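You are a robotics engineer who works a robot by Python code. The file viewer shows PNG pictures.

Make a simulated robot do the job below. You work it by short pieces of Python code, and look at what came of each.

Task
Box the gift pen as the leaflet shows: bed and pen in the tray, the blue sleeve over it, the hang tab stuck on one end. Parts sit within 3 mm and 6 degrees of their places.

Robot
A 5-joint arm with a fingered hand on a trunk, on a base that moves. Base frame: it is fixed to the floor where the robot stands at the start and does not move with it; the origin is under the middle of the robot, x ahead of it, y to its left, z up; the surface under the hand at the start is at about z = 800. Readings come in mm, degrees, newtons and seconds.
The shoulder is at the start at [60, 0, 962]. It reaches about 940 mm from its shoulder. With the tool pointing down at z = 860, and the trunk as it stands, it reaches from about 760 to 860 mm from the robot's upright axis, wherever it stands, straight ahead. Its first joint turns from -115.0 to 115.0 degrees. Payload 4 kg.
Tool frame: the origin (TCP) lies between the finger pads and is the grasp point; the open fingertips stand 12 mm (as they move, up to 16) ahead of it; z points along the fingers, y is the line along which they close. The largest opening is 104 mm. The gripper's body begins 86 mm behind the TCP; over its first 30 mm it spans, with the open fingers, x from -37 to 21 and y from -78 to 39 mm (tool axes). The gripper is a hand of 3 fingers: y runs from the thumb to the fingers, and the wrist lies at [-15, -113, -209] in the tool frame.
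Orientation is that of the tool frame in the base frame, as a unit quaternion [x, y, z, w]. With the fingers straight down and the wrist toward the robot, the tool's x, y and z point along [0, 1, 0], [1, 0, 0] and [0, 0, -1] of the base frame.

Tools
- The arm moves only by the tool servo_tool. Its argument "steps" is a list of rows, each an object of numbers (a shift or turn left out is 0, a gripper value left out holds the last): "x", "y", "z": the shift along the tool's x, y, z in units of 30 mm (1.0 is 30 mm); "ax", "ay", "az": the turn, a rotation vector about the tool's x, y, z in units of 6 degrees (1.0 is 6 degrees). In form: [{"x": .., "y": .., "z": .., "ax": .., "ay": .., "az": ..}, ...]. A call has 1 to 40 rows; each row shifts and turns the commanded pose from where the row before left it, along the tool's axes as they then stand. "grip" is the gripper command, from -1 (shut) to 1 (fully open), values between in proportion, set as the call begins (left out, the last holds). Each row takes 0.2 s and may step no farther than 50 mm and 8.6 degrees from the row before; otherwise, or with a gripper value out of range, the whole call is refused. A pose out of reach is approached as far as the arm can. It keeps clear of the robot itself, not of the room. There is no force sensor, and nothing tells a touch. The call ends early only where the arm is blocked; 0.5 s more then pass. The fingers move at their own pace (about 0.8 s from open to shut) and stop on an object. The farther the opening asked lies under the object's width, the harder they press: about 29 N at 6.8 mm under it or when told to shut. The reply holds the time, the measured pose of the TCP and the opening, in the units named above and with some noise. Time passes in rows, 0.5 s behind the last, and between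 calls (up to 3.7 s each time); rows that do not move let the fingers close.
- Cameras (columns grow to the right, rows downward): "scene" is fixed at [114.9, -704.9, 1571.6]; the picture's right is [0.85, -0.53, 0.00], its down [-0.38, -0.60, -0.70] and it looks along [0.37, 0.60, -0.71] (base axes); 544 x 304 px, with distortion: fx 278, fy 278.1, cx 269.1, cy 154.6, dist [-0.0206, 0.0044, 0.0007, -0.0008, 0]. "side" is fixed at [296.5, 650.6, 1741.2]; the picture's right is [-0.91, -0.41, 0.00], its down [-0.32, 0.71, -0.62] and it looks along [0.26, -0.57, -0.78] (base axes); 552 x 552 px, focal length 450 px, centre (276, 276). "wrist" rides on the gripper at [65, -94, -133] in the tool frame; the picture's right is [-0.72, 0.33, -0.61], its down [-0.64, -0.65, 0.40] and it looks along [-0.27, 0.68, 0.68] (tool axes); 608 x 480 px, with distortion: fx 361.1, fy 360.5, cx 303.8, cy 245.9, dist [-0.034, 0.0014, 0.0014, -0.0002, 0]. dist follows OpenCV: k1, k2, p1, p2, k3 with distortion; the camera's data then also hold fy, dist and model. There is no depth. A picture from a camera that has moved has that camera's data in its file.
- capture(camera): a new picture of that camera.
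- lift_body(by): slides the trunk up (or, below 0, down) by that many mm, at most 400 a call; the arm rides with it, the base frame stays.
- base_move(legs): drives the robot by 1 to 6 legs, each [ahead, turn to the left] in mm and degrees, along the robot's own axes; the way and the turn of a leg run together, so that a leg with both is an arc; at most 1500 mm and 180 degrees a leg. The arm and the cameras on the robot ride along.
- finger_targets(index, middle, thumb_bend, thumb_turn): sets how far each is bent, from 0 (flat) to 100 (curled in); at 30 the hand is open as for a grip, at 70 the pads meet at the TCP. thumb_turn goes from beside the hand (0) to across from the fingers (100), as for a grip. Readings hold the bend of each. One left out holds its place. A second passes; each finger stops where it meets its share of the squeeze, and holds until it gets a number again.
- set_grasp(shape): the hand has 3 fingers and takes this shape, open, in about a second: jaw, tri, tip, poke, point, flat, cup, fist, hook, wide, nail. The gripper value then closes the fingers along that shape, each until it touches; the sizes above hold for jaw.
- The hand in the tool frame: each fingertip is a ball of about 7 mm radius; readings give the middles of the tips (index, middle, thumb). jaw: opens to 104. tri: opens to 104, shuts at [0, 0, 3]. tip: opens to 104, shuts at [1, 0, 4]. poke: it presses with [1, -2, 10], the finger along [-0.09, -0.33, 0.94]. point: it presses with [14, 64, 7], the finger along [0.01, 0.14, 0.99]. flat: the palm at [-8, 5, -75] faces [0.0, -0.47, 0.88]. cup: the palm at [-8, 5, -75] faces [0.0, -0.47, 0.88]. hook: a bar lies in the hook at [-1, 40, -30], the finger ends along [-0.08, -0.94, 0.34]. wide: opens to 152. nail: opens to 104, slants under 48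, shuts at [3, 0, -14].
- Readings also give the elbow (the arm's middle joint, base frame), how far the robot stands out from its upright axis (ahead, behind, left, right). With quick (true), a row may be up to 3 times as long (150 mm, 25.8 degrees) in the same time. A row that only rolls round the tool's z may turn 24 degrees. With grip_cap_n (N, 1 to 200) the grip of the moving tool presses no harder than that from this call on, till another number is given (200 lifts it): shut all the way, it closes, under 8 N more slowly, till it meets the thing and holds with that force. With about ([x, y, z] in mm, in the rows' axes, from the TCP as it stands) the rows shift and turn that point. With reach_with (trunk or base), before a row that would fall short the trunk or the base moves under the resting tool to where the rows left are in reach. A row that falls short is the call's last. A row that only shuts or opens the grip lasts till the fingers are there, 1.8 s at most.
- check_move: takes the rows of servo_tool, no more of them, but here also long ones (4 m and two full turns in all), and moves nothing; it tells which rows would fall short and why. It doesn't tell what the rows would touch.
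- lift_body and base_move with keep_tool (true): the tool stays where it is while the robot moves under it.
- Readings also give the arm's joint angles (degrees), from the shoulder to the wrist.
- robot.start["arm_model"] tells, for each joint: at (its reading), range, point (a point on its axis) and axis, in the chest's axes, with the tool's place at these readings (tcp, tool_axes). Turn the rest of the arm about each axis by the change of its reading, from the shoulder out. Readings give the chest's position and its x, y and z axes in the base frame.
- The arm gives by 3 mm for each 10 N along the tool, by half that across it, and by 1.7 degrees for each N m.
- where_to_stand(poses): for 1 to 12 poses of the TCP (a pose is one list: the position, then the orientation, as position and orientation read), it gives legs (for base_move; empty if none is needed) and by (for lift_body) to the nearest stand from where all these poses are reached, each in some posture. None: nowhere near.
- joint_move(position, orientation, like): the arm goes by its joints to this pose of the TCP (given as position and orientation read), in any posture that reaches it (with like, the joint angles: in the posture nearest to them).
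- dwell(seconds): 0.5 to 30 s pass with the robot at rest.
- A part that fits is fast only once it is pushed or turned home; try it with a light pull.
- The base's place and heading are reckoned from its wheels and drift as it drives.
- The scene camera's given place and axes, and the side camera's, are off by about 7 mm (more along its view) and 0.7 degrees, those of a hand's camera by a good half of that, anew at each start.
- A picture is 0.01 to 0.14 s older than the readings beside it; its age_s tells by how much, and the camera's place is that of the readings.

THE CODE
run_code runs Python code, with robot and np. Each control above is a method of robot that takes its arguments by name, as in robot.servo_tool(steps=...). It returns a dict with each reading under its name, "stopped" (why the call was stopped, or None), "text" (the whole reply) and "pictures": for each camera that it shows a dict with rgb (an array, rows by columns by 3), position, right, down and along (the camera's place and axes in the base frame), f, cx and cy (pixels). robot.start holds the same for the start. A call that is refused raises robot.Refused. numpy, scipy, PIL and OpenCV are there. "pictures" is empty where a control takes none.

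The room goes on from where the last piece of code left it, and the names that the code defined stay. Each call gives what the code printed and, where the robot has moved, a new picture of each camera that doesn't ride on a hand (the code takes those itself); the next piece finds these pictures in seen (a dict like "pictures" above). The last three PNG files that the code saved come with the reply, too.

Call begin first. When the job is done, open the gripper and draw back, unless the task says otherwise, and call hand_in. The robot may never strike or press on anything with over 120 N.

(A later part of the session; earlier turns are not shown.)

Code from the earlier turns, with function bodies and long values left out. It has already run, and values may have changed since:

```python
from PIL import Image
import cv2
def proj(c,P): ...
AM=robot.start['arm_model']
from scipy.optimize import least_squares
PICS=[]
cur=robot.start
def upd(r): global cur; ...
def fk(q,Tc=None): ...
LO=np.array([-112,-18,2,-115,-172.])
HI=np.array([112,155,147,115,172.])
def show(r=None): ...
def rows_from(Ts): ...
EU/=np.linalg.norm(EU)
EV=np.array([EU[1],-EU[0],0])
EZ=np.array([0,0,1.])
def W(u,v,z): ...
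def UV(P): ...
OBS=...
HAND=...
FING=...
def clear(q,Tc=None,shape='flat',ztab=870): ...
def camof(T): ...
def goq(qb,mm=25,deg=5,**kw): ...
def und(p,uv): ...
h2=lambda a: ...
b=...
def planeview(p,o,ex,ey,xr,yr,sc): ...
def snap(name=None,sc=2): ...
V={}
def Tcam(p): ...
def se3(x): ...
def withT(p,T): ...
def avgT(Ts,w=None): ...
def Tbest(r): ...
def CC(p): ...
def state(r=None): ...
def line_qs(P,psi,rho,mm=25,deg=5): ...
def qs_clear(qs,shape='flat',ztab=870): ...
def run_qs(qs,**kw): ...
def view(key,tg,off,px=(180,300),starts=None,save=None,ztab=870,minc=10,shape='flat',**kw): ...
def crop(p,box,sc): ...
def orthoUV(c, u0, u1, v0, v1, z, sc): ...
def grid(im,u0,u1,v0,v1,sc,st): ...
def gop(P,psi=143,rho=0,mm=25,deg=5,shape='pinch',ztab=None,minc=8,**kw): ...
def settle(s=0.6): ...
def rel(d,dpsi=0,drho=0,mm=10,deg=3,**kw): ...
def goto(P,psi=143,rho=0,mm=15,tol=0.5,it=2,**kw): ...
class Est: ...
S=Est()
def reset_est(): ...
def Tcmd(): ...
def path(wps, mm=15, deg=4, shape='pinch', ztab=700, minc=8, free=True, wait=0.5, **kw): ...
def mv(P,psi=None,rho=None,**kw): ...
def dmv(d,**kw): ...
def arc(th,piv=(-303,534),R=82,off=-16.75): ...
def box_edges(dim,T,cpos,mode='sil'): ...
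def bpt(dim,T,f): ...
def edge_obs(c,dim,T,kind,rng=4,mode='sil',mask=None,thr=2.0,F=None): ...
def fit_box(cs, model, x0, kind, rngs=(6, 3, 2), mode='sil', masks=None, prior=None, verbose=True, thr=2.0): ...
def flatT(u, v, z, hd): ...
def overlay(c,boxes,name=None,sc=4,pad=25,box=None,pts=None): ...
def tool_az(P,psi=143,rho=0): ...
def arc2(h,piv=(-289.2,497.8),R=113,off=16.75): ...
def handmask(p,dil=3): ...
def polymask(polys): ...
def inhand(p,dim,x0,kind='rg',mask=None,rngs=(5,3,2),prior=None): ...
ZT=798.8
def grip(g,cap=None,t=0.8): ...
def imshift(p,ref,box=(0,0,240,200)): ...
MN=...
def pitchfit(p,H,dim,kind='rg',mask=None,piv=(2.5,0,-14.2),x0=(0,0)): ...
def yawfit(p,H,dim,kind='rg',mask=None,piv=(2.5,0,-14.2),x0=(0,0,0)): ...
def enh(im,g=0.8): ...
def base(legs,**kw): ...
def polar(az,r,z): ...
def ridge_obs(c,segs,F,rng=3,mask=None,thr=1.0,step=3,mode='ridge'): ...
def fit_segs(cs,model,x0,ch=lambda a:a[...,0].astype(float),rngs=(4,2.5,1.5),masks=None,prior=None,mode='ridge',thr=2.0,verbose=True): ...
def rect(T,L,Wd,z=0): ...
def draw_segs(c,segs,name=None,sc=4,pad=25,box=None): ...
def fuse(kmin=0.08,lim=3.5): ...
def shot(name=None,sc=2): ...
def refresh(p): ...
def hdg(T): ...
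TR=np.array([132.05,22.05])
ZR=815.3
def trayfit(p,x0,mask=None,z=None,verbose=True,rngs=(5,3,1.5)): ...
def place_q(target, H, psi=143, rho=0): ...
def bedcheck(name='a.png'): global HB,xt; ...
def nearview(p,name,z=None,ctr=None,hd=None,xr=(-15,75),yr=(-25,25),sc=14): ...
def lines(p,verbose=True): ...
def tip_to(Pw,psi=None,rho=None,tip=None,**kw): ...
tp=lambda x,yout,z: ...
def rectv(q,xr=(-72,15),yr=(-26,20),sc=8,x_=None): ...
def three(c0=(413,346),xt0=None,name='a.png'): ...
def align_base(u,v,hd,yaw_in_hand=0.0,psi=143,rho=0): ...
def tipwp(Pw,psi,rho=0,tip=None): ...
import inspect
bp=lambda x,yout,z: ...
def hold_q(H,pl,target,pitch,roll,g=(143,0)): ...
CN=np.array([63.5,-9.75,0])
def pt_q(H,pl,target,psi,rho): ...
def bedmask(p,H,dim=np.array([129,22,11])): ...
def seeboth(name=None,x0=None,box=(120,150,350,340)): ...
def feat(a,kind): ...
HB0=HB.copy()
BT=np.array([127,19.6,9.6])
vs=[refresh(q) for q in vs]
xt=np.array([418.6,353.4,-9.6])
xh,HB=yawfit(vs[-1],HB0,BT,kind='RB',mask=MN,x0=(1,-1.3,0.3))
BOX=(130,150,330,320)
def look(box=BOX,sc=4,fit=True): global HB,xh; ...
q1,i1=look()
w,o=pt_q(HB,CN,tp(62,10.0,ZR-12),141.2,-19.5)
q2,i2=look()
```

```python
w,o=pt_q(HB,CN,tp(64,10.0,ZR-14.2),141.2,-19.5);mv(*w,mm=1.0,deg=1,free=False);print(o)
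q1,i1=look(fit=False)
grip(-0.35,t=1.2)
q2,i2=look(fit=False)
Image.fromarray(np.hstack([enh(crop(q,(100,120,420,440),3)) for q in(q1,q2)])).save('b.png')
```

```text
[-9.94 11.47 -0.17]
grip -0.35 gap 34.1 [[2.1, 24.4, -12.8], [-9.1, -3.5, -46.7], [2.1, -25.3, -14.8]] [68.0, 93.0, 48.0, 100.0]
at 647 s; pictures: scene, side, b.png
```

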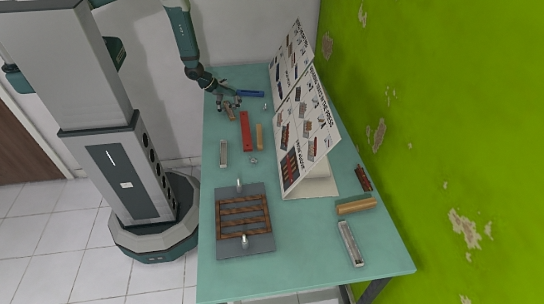

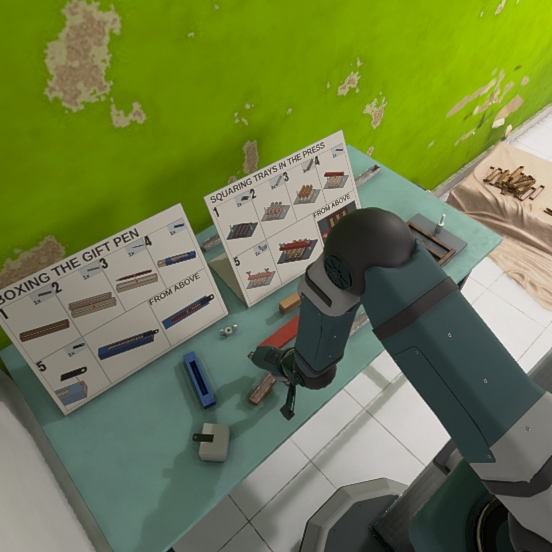

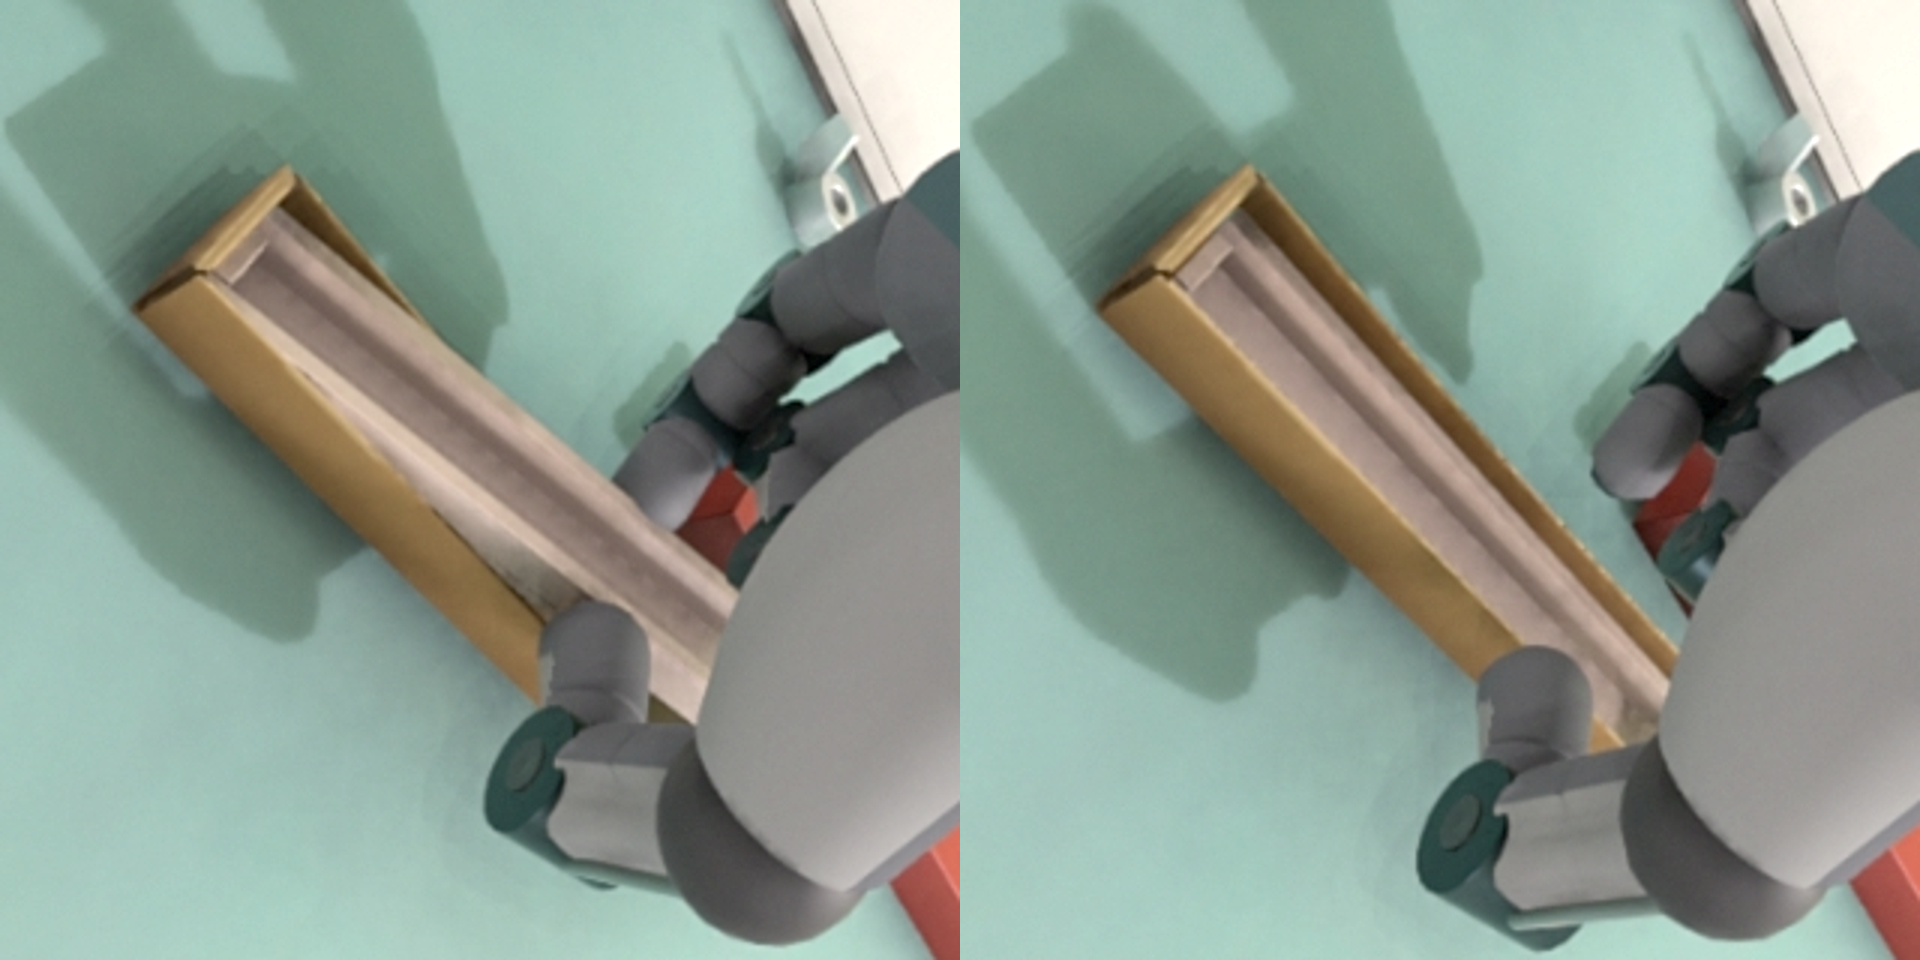

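```python
dmv([0,0,50],mm=8)
mv(W(420,370,885),150,0)
upd(robot.set_grasp(shape='poke'))
outs,xs=three((418,354),[418.5,354,-9],'a.png')
```

```text
segs [419.77 354.86 -10.82] n 100 med 0.17
cam: x 90.7 yout -30.0 z 206.2
segs [420.23 354.33 -11.22] n 88 med 0.25
cam: x 86.5 yout 32.8 z 222.2
segs [420.74 354.03 -11.16] n 91 med 0.32
cam: x 98.1 yout -104.1 z 181.4
at 659 s; pictures: scene, side, a.png
```

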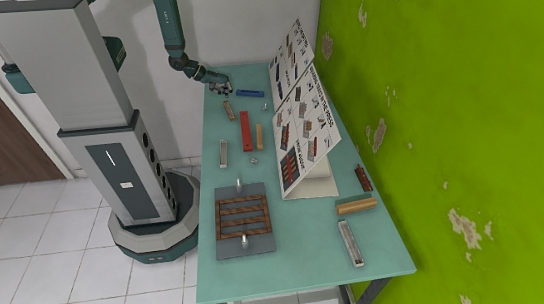

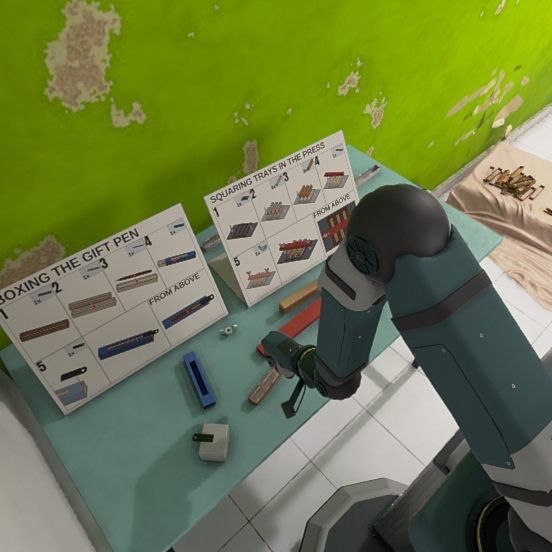

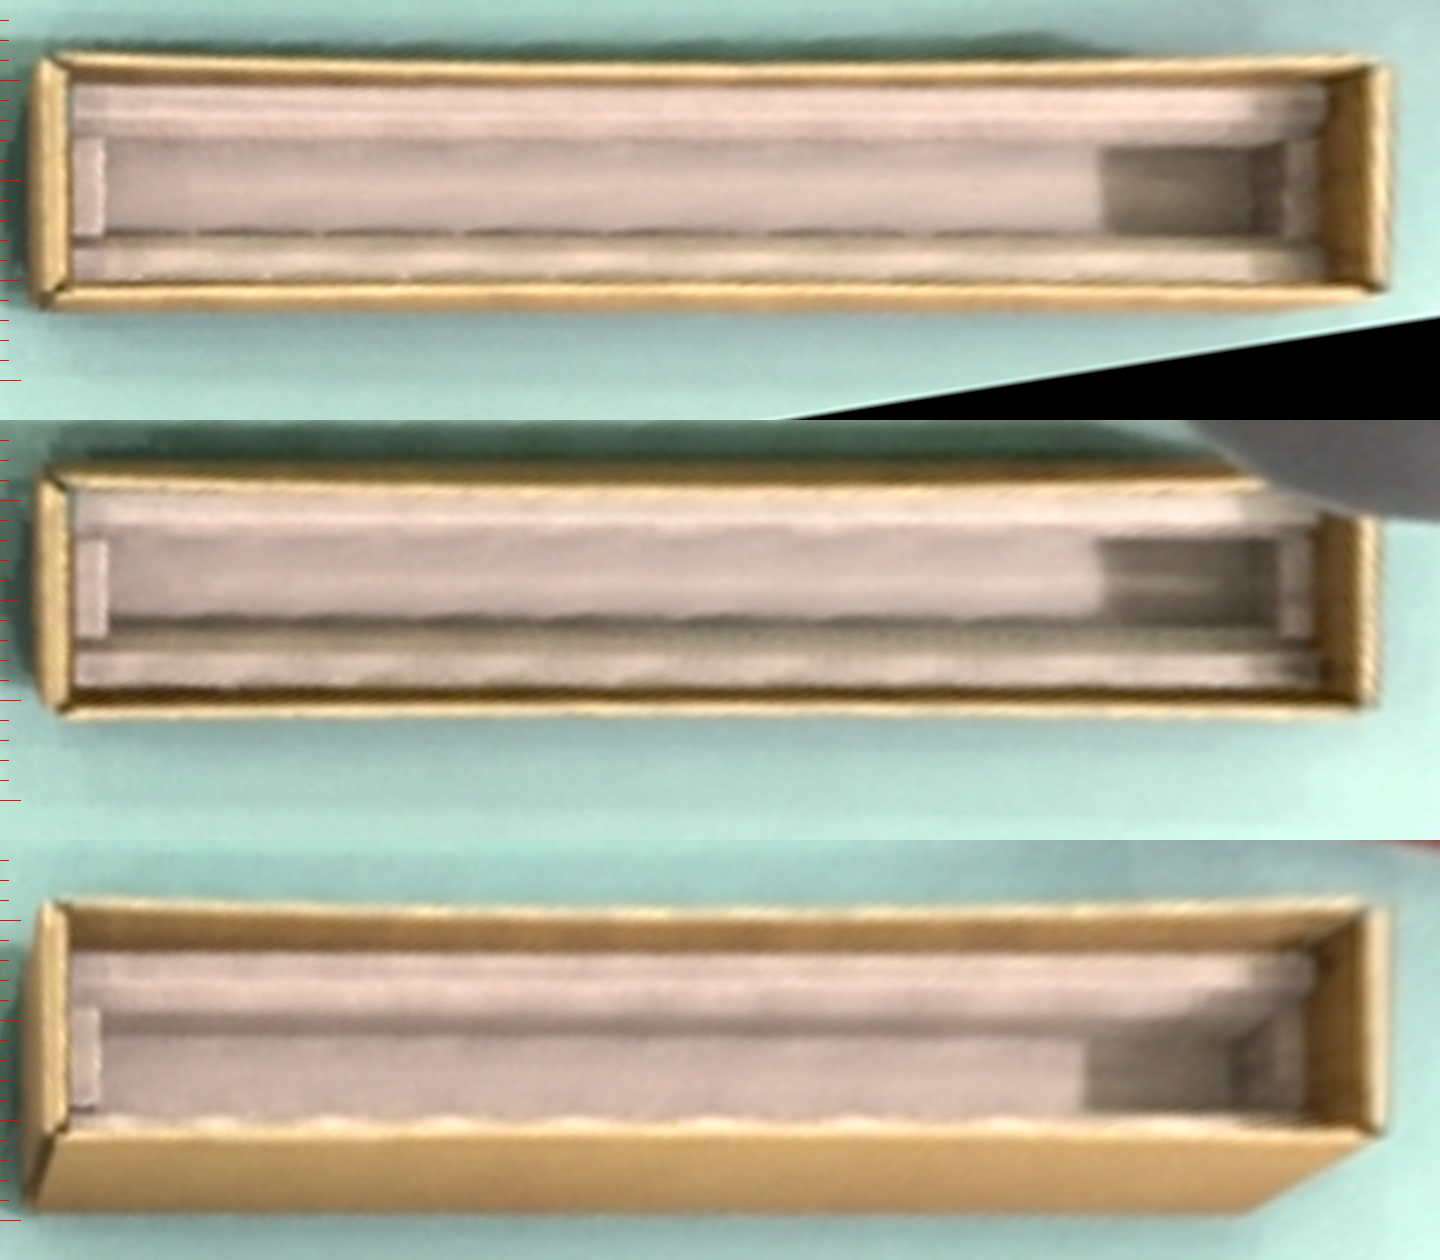

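```python
xt=np.mean(xs,0);print(xt)
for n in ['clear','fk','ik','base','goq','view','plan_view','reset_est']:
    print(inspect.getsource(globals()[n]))
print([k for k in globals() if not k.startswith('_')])
print(list(PICS.keys()))
```

```text
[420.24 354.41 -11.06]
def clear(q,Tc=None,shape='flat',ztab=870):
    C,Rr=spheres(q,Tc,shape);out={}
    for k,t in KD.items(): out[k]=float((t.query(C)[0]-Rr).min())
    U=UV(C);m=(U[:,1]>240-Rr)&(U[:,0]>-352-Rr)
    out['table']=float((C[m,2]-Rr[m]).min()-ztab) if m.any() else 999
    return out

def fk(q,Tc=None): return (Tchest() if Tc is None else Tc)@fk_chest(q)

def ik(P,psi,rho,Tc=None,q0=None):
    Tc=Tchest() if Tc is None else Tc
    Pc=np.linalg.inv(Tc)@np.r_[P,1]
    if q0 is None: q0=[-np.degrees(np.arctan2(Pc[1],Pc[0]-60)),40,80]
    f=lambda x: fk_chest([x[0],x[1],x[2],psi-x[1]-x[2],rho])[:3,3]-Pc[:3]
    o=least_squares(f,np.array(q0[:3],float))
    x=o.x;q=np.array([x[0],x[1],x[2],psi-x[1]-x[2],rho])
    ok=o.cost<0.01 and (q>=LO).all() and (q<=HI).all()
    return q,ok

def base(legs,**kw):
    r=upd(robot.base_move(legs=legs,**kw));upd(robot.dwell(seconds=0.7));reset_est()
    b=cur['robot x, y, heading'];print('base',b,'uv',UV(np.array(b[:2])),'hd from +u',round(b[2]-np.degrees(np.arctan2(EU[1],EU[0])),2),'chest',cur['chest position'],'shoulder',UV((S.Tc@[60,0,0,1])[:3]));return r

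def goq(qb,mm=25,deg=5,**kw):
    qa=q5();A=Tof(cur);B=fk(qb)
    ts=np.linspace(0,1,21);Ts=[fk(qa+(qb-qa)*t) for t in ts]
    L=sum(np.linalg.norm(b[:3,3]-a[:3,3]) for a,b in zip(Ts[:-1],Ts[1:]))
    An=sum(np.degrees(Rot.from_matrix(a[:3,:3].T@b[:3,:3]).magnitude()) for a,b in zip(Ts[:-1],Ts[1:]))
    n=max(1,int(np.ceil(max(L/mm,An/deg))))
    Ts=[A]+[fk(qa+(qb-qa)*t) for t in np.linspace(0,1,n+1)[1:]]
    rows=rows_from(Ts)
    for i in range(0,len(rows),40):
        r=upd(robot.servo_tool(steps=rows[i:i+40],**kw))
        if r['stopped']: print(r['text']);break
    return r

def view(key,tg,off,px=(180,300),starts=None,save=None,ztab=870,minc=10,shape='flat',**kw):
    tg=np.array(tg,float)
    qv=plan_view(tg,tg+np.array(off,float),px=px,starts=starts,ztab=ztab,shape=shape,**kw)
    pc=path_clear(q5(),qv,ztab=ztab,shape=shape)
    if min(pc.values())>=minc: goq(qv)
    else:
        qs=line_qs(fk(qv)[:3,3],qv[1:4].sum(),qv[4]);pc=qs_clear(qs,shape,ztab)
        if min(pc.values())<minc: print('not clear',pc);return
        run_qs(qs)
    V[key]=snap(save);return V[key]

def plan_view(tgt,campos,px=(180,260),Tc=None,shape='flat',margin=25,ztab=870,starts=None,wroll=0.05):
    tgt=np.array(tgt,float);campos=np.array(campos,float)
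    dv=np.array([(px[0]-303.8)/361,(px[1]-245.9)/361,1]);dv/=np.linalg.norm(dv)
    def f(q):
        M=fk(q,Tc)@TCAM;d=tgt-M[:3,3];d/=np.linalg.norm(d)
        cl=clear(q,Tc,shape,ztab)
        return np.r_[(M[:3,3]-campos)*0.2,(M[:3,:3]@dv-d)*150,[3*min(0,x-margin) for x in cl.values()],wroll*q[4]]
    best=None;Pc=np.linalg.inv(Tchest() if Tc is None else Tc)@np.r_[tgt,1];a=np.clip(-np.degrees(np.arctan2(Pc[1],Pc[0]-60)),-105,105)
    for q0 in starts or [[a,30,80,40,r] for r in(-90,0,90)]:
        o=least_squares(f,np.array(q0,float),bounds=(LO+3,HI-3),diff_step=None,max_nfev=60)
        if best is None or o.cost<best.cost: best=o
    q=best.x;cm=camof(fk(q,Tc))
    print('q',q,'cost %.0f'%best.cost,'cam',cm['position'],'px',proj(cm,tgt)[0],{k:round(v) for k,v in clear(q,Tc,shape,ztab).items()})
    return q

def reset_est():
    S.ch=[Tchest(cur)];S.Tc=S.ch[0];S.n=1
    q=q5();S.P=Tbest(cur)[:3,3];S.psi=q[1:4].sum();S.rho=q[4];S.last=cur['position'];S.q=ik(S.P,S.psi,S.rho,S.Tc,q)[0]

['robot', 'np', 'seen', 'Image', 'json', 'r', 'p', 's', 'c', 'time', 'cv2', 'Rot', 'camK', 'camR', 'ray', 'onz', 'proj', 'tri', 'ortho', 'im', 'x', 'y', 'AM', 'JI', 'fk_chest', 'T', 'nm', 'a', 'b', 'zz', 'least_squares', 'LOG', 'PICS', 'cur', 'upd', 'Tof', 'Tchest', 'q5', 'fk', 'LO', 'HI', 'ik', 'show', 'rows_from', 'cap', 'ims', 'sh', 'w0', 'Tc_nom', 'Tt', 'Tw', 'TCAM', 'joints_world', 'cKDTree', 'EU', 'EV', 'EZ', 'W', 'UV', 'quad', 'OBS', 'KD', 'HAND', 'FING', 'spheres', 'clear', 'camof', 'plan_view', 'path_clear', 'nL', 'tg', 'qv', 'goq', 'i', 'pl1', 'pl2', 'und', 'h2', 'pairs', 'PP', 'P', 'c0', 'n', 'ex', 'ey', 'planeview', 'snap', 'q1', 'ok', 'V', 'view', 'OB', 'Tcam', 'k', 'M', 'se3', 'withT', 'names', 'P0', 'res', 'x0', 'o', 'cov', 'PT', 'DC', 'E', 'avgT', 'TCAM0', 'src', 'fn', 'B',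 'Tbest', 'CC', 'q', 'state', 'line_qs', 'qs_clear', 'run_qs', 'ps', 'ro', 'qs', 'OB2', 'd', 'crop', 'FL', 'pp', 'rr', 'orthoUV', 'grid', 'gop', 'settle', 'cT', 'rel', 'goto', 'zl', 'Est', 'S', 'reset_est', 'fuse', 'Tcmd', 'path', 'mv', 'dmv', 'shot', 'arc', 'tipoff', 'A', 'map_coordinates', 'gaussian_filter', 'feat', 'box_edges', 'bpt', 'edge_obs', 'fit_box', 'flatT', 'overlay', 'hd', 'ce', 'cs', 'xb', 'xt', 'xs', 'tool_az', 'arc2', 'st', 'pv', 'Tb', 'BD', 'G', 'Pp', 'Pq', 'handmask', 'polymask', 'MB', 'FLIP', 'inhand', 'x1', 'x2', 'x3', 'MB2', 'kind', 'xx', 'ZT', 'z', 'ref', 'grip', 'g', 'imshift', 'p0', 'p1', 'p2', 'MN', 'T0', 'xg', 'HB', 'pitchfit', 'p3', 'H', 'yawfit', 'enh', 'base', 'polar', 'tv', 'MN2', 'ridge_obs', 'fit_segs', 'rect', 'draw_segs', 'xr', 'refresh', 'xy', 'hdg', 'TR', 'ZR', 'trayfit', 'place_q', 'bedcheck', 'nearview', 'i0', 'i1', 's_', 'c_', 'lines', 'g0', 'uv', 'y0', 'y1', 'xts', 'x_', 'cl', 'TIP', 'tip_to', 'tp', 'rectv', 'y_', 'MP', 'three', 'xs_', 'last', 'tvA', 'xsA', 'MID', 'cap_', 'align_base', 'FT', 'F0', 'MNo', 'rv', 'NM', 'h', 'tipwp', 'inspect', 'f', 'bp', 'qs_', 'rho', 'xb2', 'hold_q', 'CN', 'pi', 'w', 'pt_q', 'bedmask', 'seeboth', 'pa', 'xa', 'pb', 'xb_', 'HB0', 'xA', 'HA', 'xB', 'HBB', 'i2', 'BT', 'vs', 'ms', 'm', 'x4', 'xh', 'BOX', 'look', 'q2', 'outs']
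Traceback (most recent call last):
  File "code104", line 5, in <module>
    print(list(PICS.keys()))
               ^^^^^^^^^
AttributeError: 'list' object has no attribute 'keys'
at 659 s; pictures: none, as the robot has not moved
```

```python
print(HAND,FING,LO,HI)
for k,v in OBS.items():
    U=UV(v);print(k,U.min(0).round(),U.max(0).round(),len(U))
print(list(V.keys()),len(PICS))
print(AM)
```

```text
[((-15, -113, -209), 62), ((-15, -80, -165), 50), ((-10, -50, -130), 45), ((-5, -20, -100), 42), ((0, 10, -75), 35), ((65, -94, -133), 32), ((35, -85, -150), 20)] {'flat': [((0, 45, -55), 25), ((0, 70, -35), 22), ((0, 95, -15), 22), ((35, 30, -60), 22), ((41, 56, -47), 14)], 'jaw': [((0, 40, -55), 25), ((0, 55, -25), 22), ((0, 59, 0), 18), ((0, -40, -55), 24), ((0, -55, -20), 14), ((0, -60, 2), 10)], 'poke': [((0, 25, -55), 25), ((2, 10, -25), 14), ((2, 0, 3), 8), ((0, -20, -55), 30)], 'pinch': [((0, 30, -55), 25), ((0, 25, -25), 16), ((0, 15, 0), 10), ((0, -35, -55), 24), ((0, -25, -20), 14), ((0, -15, 2), 10)]} [-112.  -18.    2. -115. -172.] [112. 155. 147. 115. 172.]
l2 [-86. 515. 810.] [ 340.  685. 1080.] 1302
l1 [362. 548. 800.] [ 812.  730. 1082.] 1452
wallb [-900.  855.  700.] [ 900.  855. 1600.] 4186
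walll [ 870. -300.  700.] [ 870.  860. 1600.] 2714
press [-235.  275.  800.] [ 40. 465. 880.] 594
['a', 'b', 'c', 'd', 'e', 'f', 'w0', 'pl1', 'pl2', 'g', 'h', 'i', 'i2', 'j', 'k', 'm'] 214
{'at': [-34.37, 20.77, 0.0, 81.27, 0.0, 40.96, -0.01], 'range': [[-112.0, 112.0], [-18.0, 155.0], [0.0, 0.0], [2.0, 147.0], [0.0, 0.0], [-115.0, 115.0], [-172.0, 172.0]], 'point': [[60.0, -0.1, -99.9], [60.0, -0.2, 0.1], [89.8, 20.2, 95.3], [188.1, 87.5, 304.2], [286.2, 154.5, 317.1], [480.9, 287.7, 266.8], [515.6, 311.4, 210.9]], 'axis': [[0.0, 0.0002, -1.0], [-0.5645, 0.8254, 0.0001], [0.0, 0.0, 0.0], [-0.5645, 0.8254, 0.0001], [0.0, 0.0, 0.0], [-0.5645, 0.8254, 0.0001], [0.4969, 0.3399, -0.7985]], 'slides': [False, False, False, False, False, False, False], 'tcp': [566.0, 364.2, 57.6], 'tool_axes': [[-0.5646, 0.8254, 0.0001], [0.8254, 0.5646, 0.0002], [0.0002, 0.0002, -1.0]]}
at 659 s; pictures: none, as the robot has not moved
```

```python
PEN=W(-36,797.5,817)
ims=[]
for k,v in V.items():
    d=PEN-np.array(v['position'],float)
    if d@np.array(v['along'])<=0: continue
    u=proj(v,PEN)[0]
    if 0<u[0]<608 and 0<u[1]<480: print(k,u,np.linalg.norm(d).round(),UV(v['position']).round());ims.append(np.array(Image.fromarray(v['rgb'])))
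Image.fromarray(np.vstack([np.hstack((ims+[ims[0]*0]*6)[i:i+3]) for i in(0,3)])).save('a.png')
def chestT(u,v,hd,z):
    T=np.eye(4);h=np.radians(hd);ex=np.cos(h)*EU+np.sin(h)*EV;T[:3,0]=ex;T[:3,1]=np.cross(EZ,ex);T[:3,3]=W(u,v,z);return T
FING['nail']=[((0,30,-65),22),((2,40,-40),14),((2,35,-27),11),((2,22,-14),9),((-9,0,-52),12),((0,-35,-65),26),((2,-52,-38),14),((2,-37,-26),11),((2,-23,-14),9)]
def pen_q(Tc,tgt,hd=0,tilt=0,q0=None,pt=(2.4,-0.4,-11)):
    ax=np.cos(np.radians(hd))*EU+np.sin(np.radians(hd))*EV
    def res(q):
        T=fk(q,Tc);return np.r_[(T@np.r_[pt,1])[:3]-tgt,200*(T[:3,1]@ax),200*(T[2,1]+np.sin(np.radians(tilt)))]
    Pc=np.linalg.inv(Tc)@np.r_[tgt,1];a=-np.degrees(np.arctan2(Pc[1],Pc[0]-60))
    o=least_squares(res,[a,55,55,20,45] if q0 is None else q0,bounds=(LO,HI));T=fk(o.x,Tc)
    return o.x,o.cost,np.degrees(np.arctan2(T[:3,2]@ax,-T[2,2]))
for bu,bv in((-650,120),(-620,60),(-560,-20),(-480,-70),(-700,200),(-680,280)):
  for z in(1000,1120):
    Tc=chestT(bu,bv,30,z);q,c,lean=pen_q(Tc,PEN)
    print(bu,bv,z,q.round(),round(c,1),round(lean,1),{k:round(x) for k,x in clear(q,Tc,'nail',800).items()},'leg',round(np.hypot(bu+325,bv-275)))
```

```text
h [200.08 374.82] 449.0 [-162.  600. 1200.]
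i [176.82 318.  ] 337.0 [ -93.  787. 1149.]
i2 [106.51 374.46] 398.0 [-175.  759. 1188.]
-650 120 1000 [21. 76. 34. 20. 52.] 0.0 37.2 {'l2': 55, 'l1': 399, 'wallb': 4, 'walll': 898, 'press': 143, 'table': 10} leg 360
-650 120 1120 [21. 97. 12. 19. 52.] 5.1 38.2 {'l2': 56, 'l1': 402, 'wallb': 6, 'walll': 900, 'press': 138, 'table': 10} leg 360
-620 60 1000 [25. 87. 12. 28. 49.] 148.4 37.0 {'l2': 44, 'l1': 398, 'wallb': 15, 'walll': 899, 'press': 90, 'table': 10} leg 365
-620 60 1120 [25. 97. 12. 15. 51.] 455.7 39.7 {'l2': 43, 'l1': 408, 'wallb': 28, 'walll': 909, 'press': 118, 'table': 14} leg 365
-560 -20 1000 [31. 88. 12. 23. 47.] 1261.4 37.3 {'l2': 28, 'l1': 399, 'wallb': 43, 'walll': 901, 'press': 50, 'table': 10} leg 377
-560 -20 1120 [31. 97. 12. 13. 47.] 2086.8 37.9 {'l2': 11, 'l1': 407, 'wallb': 56, 'walll': 909, 'press': 84, 'table': 20} leg 377
-480 -70 1000 [37. 87. 12. 25. 39.] 2036.8 31.2 {'l2': 8, 'l1': 384, 'wallb': 56, 'walll': 885, 'press': 34, 'table': 9} leg 378
-480 -70 1120 [37. 96. 12. 16. 39.] 2975.8 31.3 {'l2': -3, 'l1': 390, 'wallb': 69, 'walll': 892, 'press': 75, 'table': 20} leg 378
-700 200 1000 [15. 66. 58. -2. 62.] 0.0 48.6 {'l2': 74, 'l1': 426, 'wallb': 4, 'walll': 900, 'press': 161, 'table': 10} leg 382
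-700 200 1120 [15. 82. 47. -7. 62.] 0.0 48.6 {'l2': 74, 'l1': 426, 'wallb': 4, 'walll': 900, 'press': 168, 'table': 10} leg 382
-680 280 1000 [ 12.  56.  84. -24.  69.] 0.0 57.0 {'l2': 80, 'l1': 442, 'wallb': 5, 'walll': 900, 'press': 167, 'table': 9} leg 355
-680 280 1120 [ 12.  72.  74. -31.  69.] 0.0 57.0 {'l2': 80, 'l1': 442, 'wallb': 5, 'walll': 900, 'press': 172, 'table': 9} leg 355
at 659 s; pictures: a.png
```

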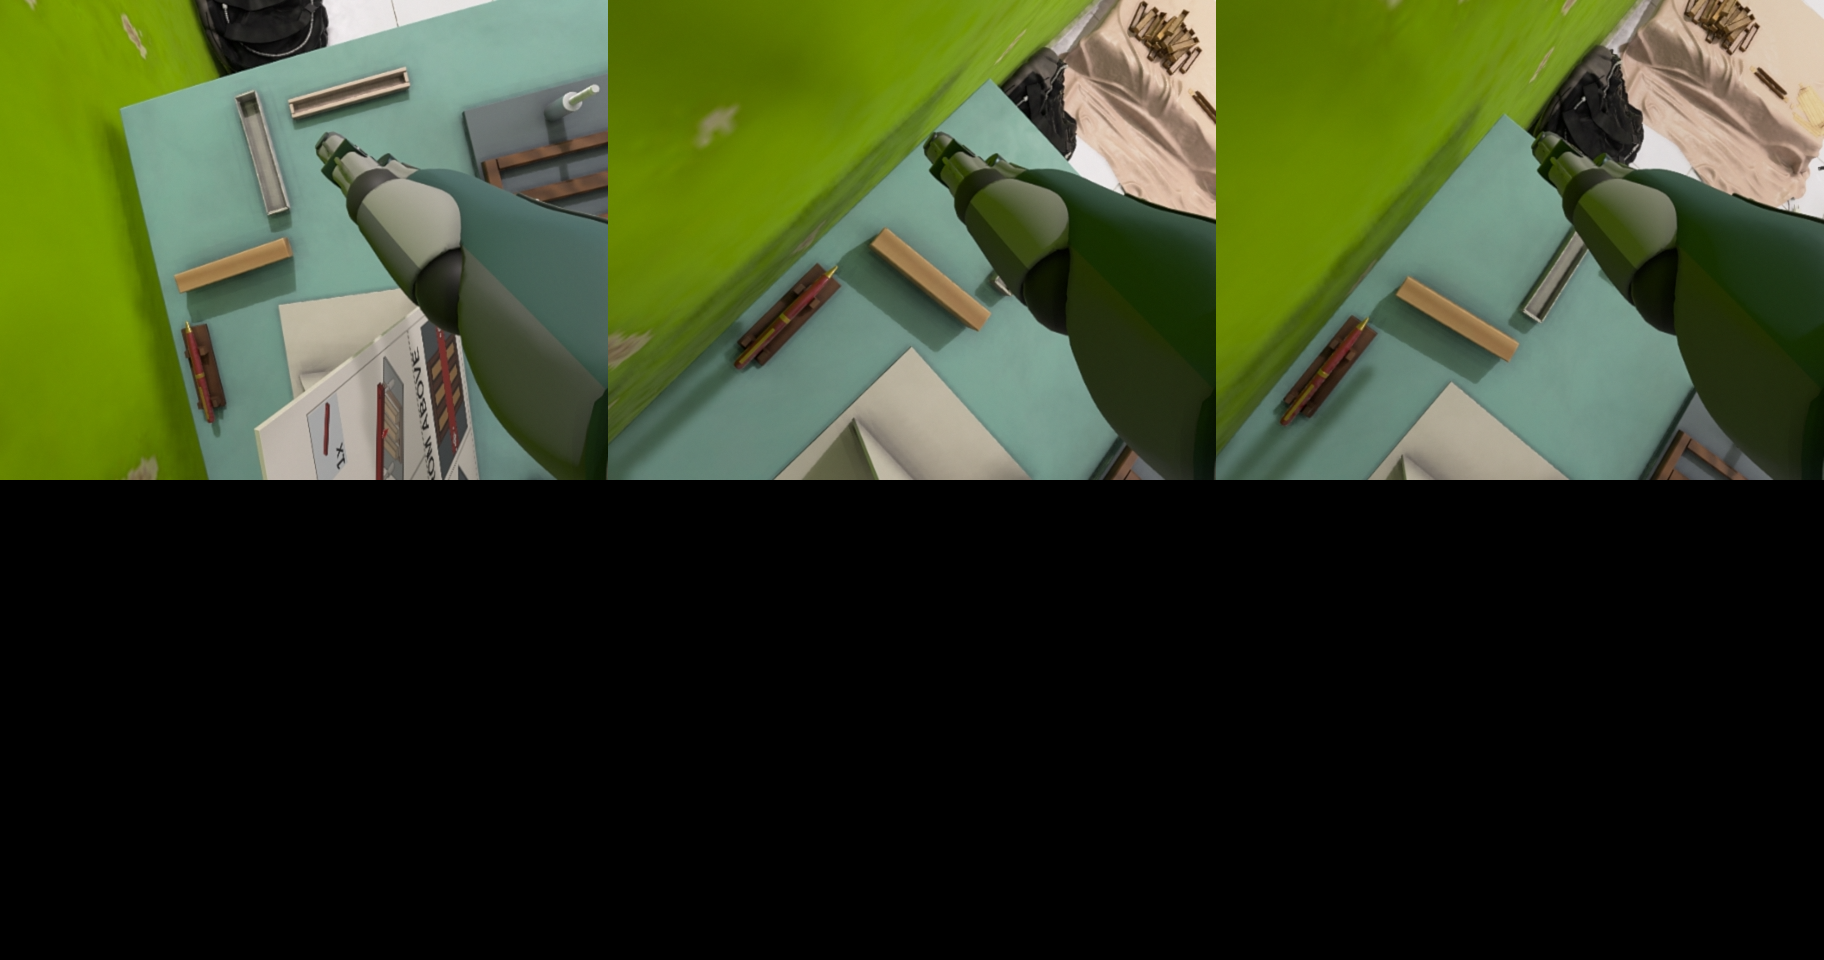

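```python
mv(W(420,330,1010),143,0,mm=20)
sd=robot.capture(camera='side')['pictures']['side'];sc_=robot.capture(camera='scene')['pictures']['scene']
def floorview(c,z=0,ur=(-1500,100),vr=(-500,900),s=0.6):
    im=planeview(c,W(0,0,z),-EU,EV,(-ur[1],-ur[0]),vr,s).copy()
    for u in range(ur[0],ur[1]+1,200):
        for v in range(vr[0]+100,vr[1]+1,200):
            pt=(int((ur[1]-u)*s),int((vr[1]-v)*s));cv2.circle(im,pt,2,(255,0,0),-1);cv2.putText(im,'%d,%d'%(u,v),pt,0,0.33,(0,0,255),1)
    for (u,v) in((-670,90),(-640,115),(-670,-127)): cv2.circle(im,(int((ur[1]-u)*s),int((vr[1]-v)*s)),int(335*s),(255,0,255),1)
    return im
Image.fromarray(np.hstack([floorview(sd),floorview(sc_)])).save('a.png')
Image.fromarray(np.hstack([floorview(V[k]) for k in('i2','j')])).save('b.png')
```

```text
at 662 s; pictures: scene, side, a.png, b.png
```

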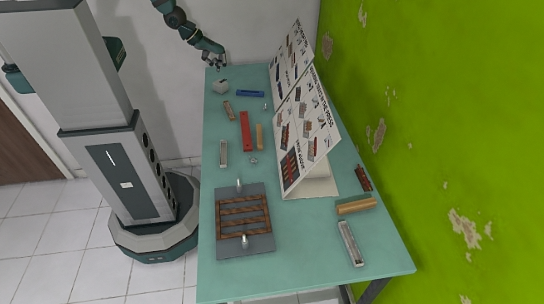

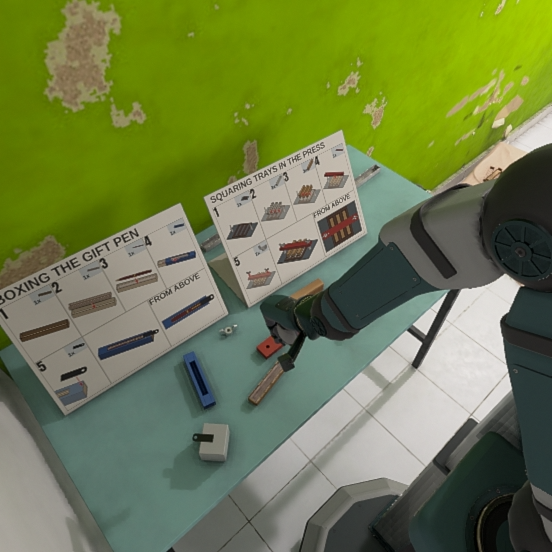

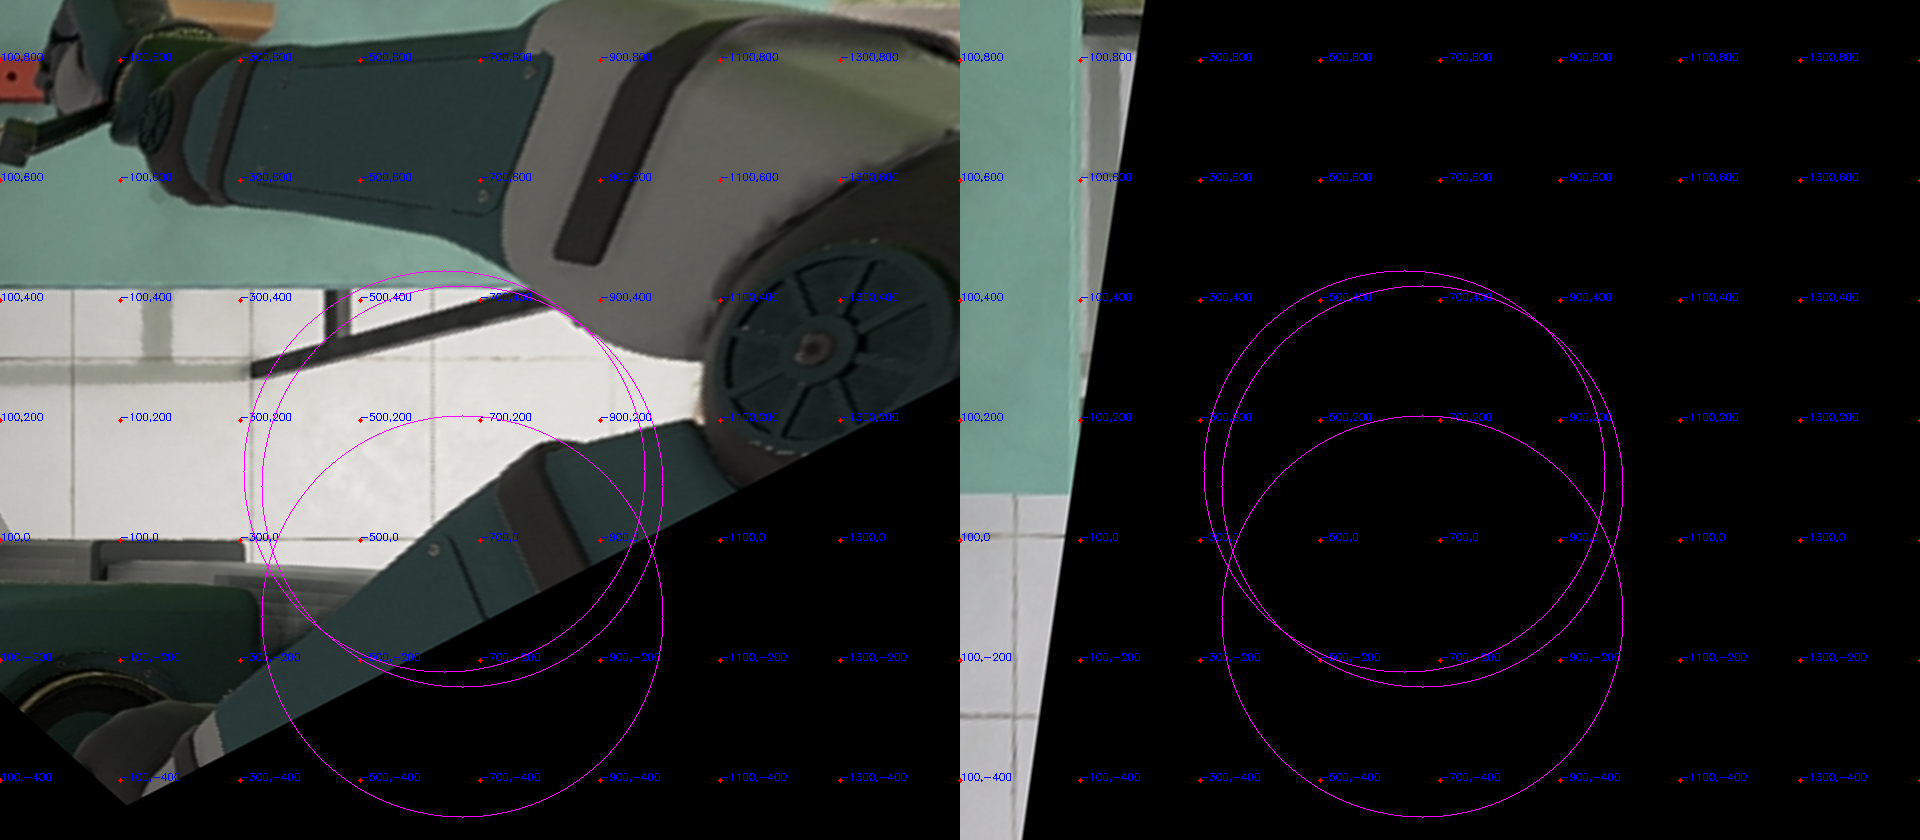

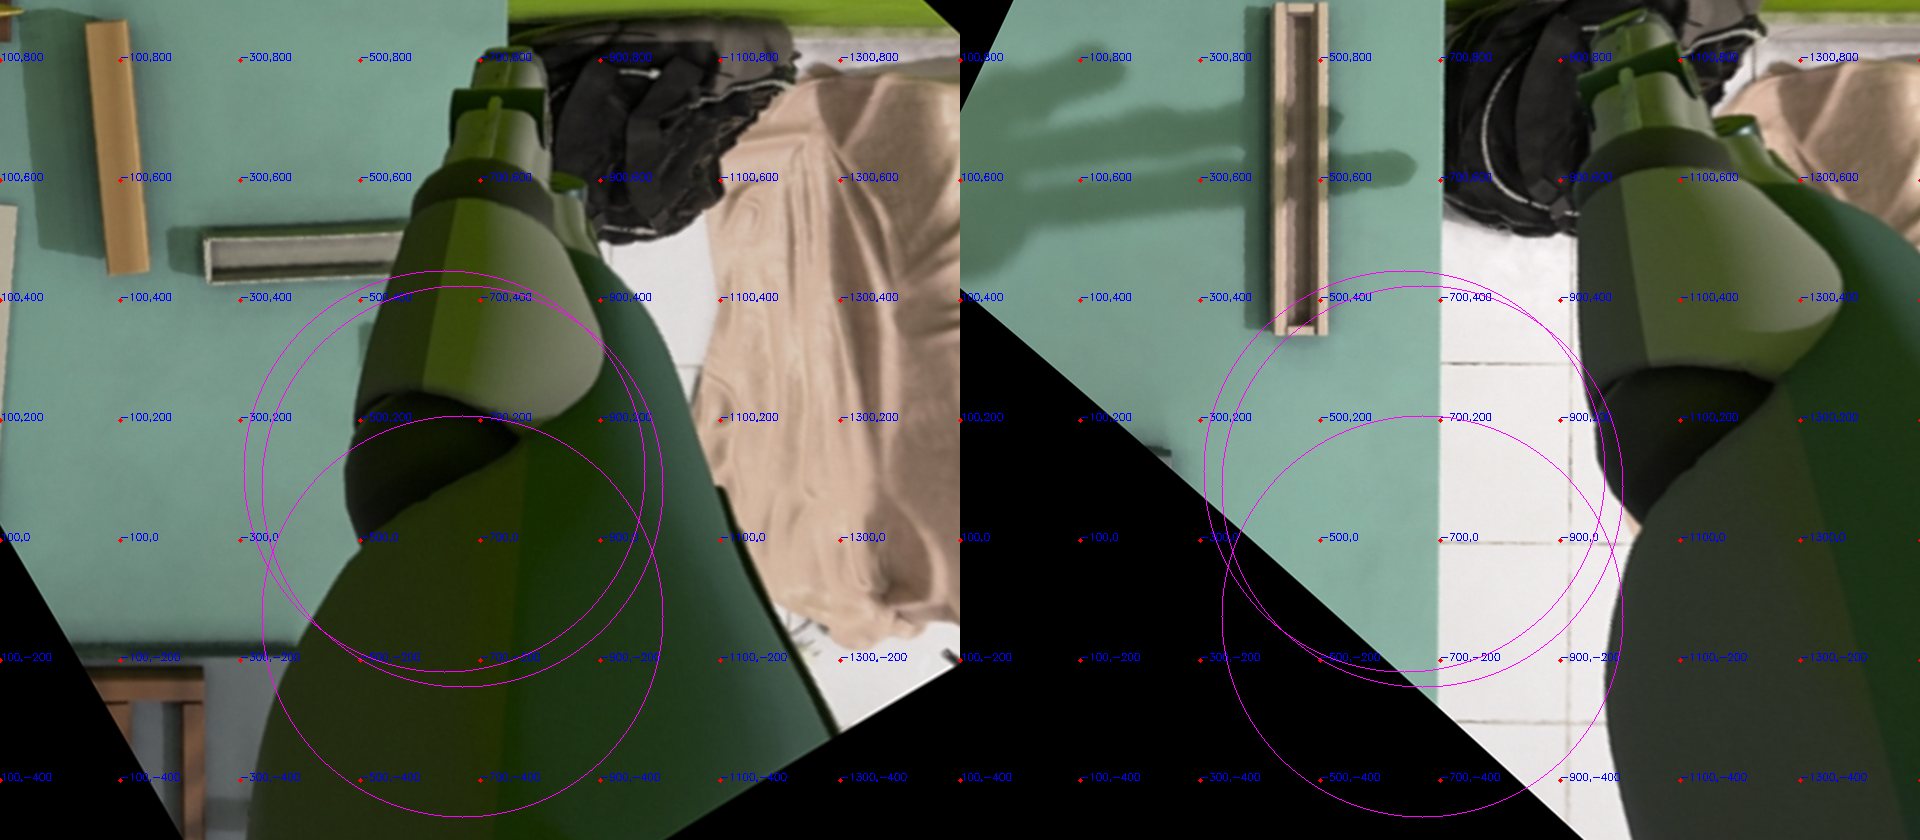

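```python
path([(polar(a,520,1020),135,0) for a in(85,70,55,42)],mm=25)
upd(robot.lift_body(by=-235,keep_tool=True));upd(robot.dwell(seconds=0.6));reset_est();show()
b=cur['robot x, y, heading'];print(UV(np.array(b[:2])),b[2]-np.degrees(np.arctan2(EU[1],EU[0])))
bu,bv=UV(np.array(b[:2]))
base([[float(-640-bu),0]])
```

```text
Traceback (most recent call last):
  File "code108", line 1, in <module>
    path([(polar(a,520,1020),135,0) for a in(85,70,55,42)],mm=25)
    ~~~~^^^^^^^^^^^^^^^^^^^^^^^^^^^^^^^^^^^^^^^^^^^^^^^^^^^^^^^^^
  File "code25", line 26, in path
    if not ok: raise Exception('ik fails %s'%q)
               ^^^^^^^^^^^^^^^^^^^^^^^^^^^^^^^^
Exception: ik fails [ 94.37  17.22 147.29 -22.13   0.01]
at 662 s; pictures: none, as the robot has not moved
```

```python
path([(polar(95,540,1030),143,0)]+[(polar(a,570,1030),140,0) for a in(80,68,55,42)],mm=25)
upd(robot.lift_body(by=-235,keep_tool=True));upd(robot.dwell(seconds=0.6));reset_est();show()
b=cur['robot x, y, heading'];print(UV(np.array(b[:2])),b[2]-np.degrees(np.arctan2(EU[1],EU[0])))
```

```text
Traceback (most recent call last):
  File "code109", line 1, in <module>
    path([(polar(95,540,1030),143,0)]+[(polar(a,570,1030),140,0) for a in(80,68,55,42)],mm=25)
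    ~~~~^^^^^^^^^^^^^^^^^^^^^^^^^^^^^^^^^^^^^^^^^^^^^^^^^^^^^^^^^^^^^^^^^^^^^^^^^^^^^^^^^^^^^^
  File "code25", line 26, in path
    if not ok: raise Exception('ik fails %s'%q)
               ^^^^^^^^^^^^^^^^^^^^^^^^^^^^^^^^
Exception: ik fails [ 95.42  16.88 147.14 -21.03   0.01]
at 662 s; pictures: none, as the robot has not moved
```

```python
print(UV(polar(-95,500,1030)),UV(S.P))
path([(polar(-95,500,1030),140,0)]+[(polar(-a,540,1030),138,0) for a in(80,68,55,42)],mm=25)
upd(robot.lift_body(by=-235,keep_tool=True));upd(robot.dwell(seconds=0.6));reset_est();show()
HU=np.degrees(np.arctan2(EU[1],EU[0]))
def bpose():
    b=cur['robot x, y, heading'];return np.r_[UV(np.array(b[:2])),HU-b[2]]   # heading from +u toward +v
print(bpose())
```

```text
[ 394.3   371.85 1030.  ] [ 419.99  329.98 1010.01]
Traceback (most recent call last):
  File "code110", line 2, in <module>
    path([(polar(-95,500,1030),140,0)]+[(polar(-a,540,1030),138,0) for a in(80,68,55,42)],mm=25)
    ~~~~^^^^^^^^^^^^^^^^^^^^^^^^^^^^^^^^^^^^^^^^^^^^^^^^^^^^^^^^^^^^^^^^^^^^^^^^^^^^^^^^^^^^^^^^
  File "code25", line 30, in path
    if min(pc.values())<minc: raise Exception('not clear %s'%pc)
                              ^^^^^^^^^^^^^^^^^^^^^^^^^^^^^^^^^^
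Exception: not clear {'l2': 236, 'l1': 218, 'wallb': 396, 'walll': -12, 'press': 398, 'table': 304}
at 662 s; pictures: none, as the robot has not moved
```

```python
HU=np.degrees(np.arctan2(EU[1],EU[0]))
def bpose():
    b=cur['robot x, y, heading'];return np.r_[UV(np.array(b[:2])),HU-b[2]]   # heading from +u toward +v
mv(polar(-90,490,1040),140,0,mm=25)
print(bpose(),UV(S.P))
base([[float(-640-bpose()[0]),0]]);print(bpose())
```

```text
[ 391.27 -126.94    1.51] [ 437.95  364.75 1040.15]
base [-401.6, -519.0, 64.9] uv [-636.64 -159.18] hd from +u -1.41 chest [-401.8, -517.0, 1236.9] shoulder [-574.9  -158.69 1236.91]
[-636.64 -159.18    1.41]
at 669 s; pictures: scene, side
```

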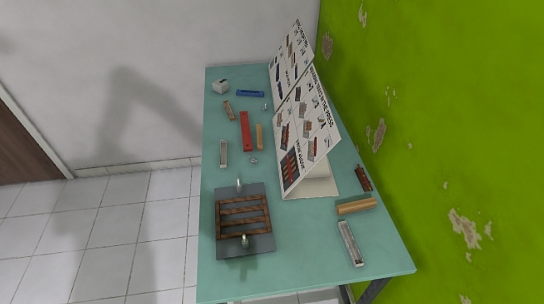

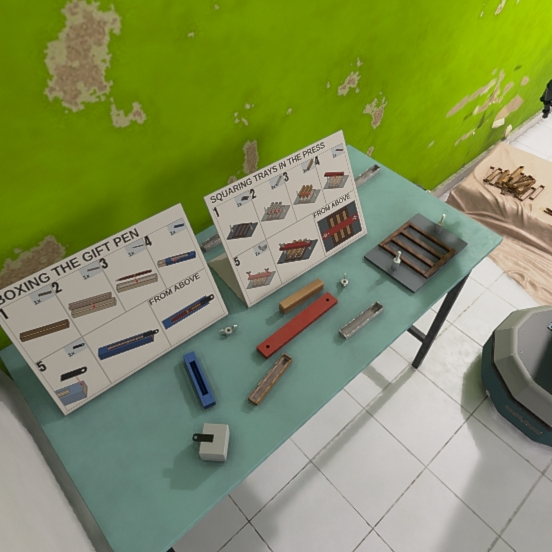

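```python
path([(polar(-a,520,1050),138,0) for a in(75,60,45,30,15,0)],mm=30,deg=6)
upd(robot.lift_body(by=-235,keep_tool=True));upd(robot.dwell(seconds=0.6));reset_est();show()
b=bpose()
base([[0,-(90-float(b[2]))],[190,0]]);print(bpose(),UV(S.P))
p=shot('a.png')
```

```text
t 679.4 P [-153.9, 7.2, 1053.6] q [  1.9  22.6 124.3  -8.8  -0.1] psi 138.1 gap 0.1 base [-401.6, -519.0, 64.9] chest [-403.4, -517.4, 1228.8]
base [-226.4, -585.3, -22.3] uv [-626.94   27.9 ] hd from +u -88.61 chest [-226.8, -588.9, 1229.2] shoulder [-629.08   88.96 1229.2 ]
[-626.94   27.9    88.61] [-619.51  610.59 1053.23]
at 686 s; pictures: scene, side, a.png
```

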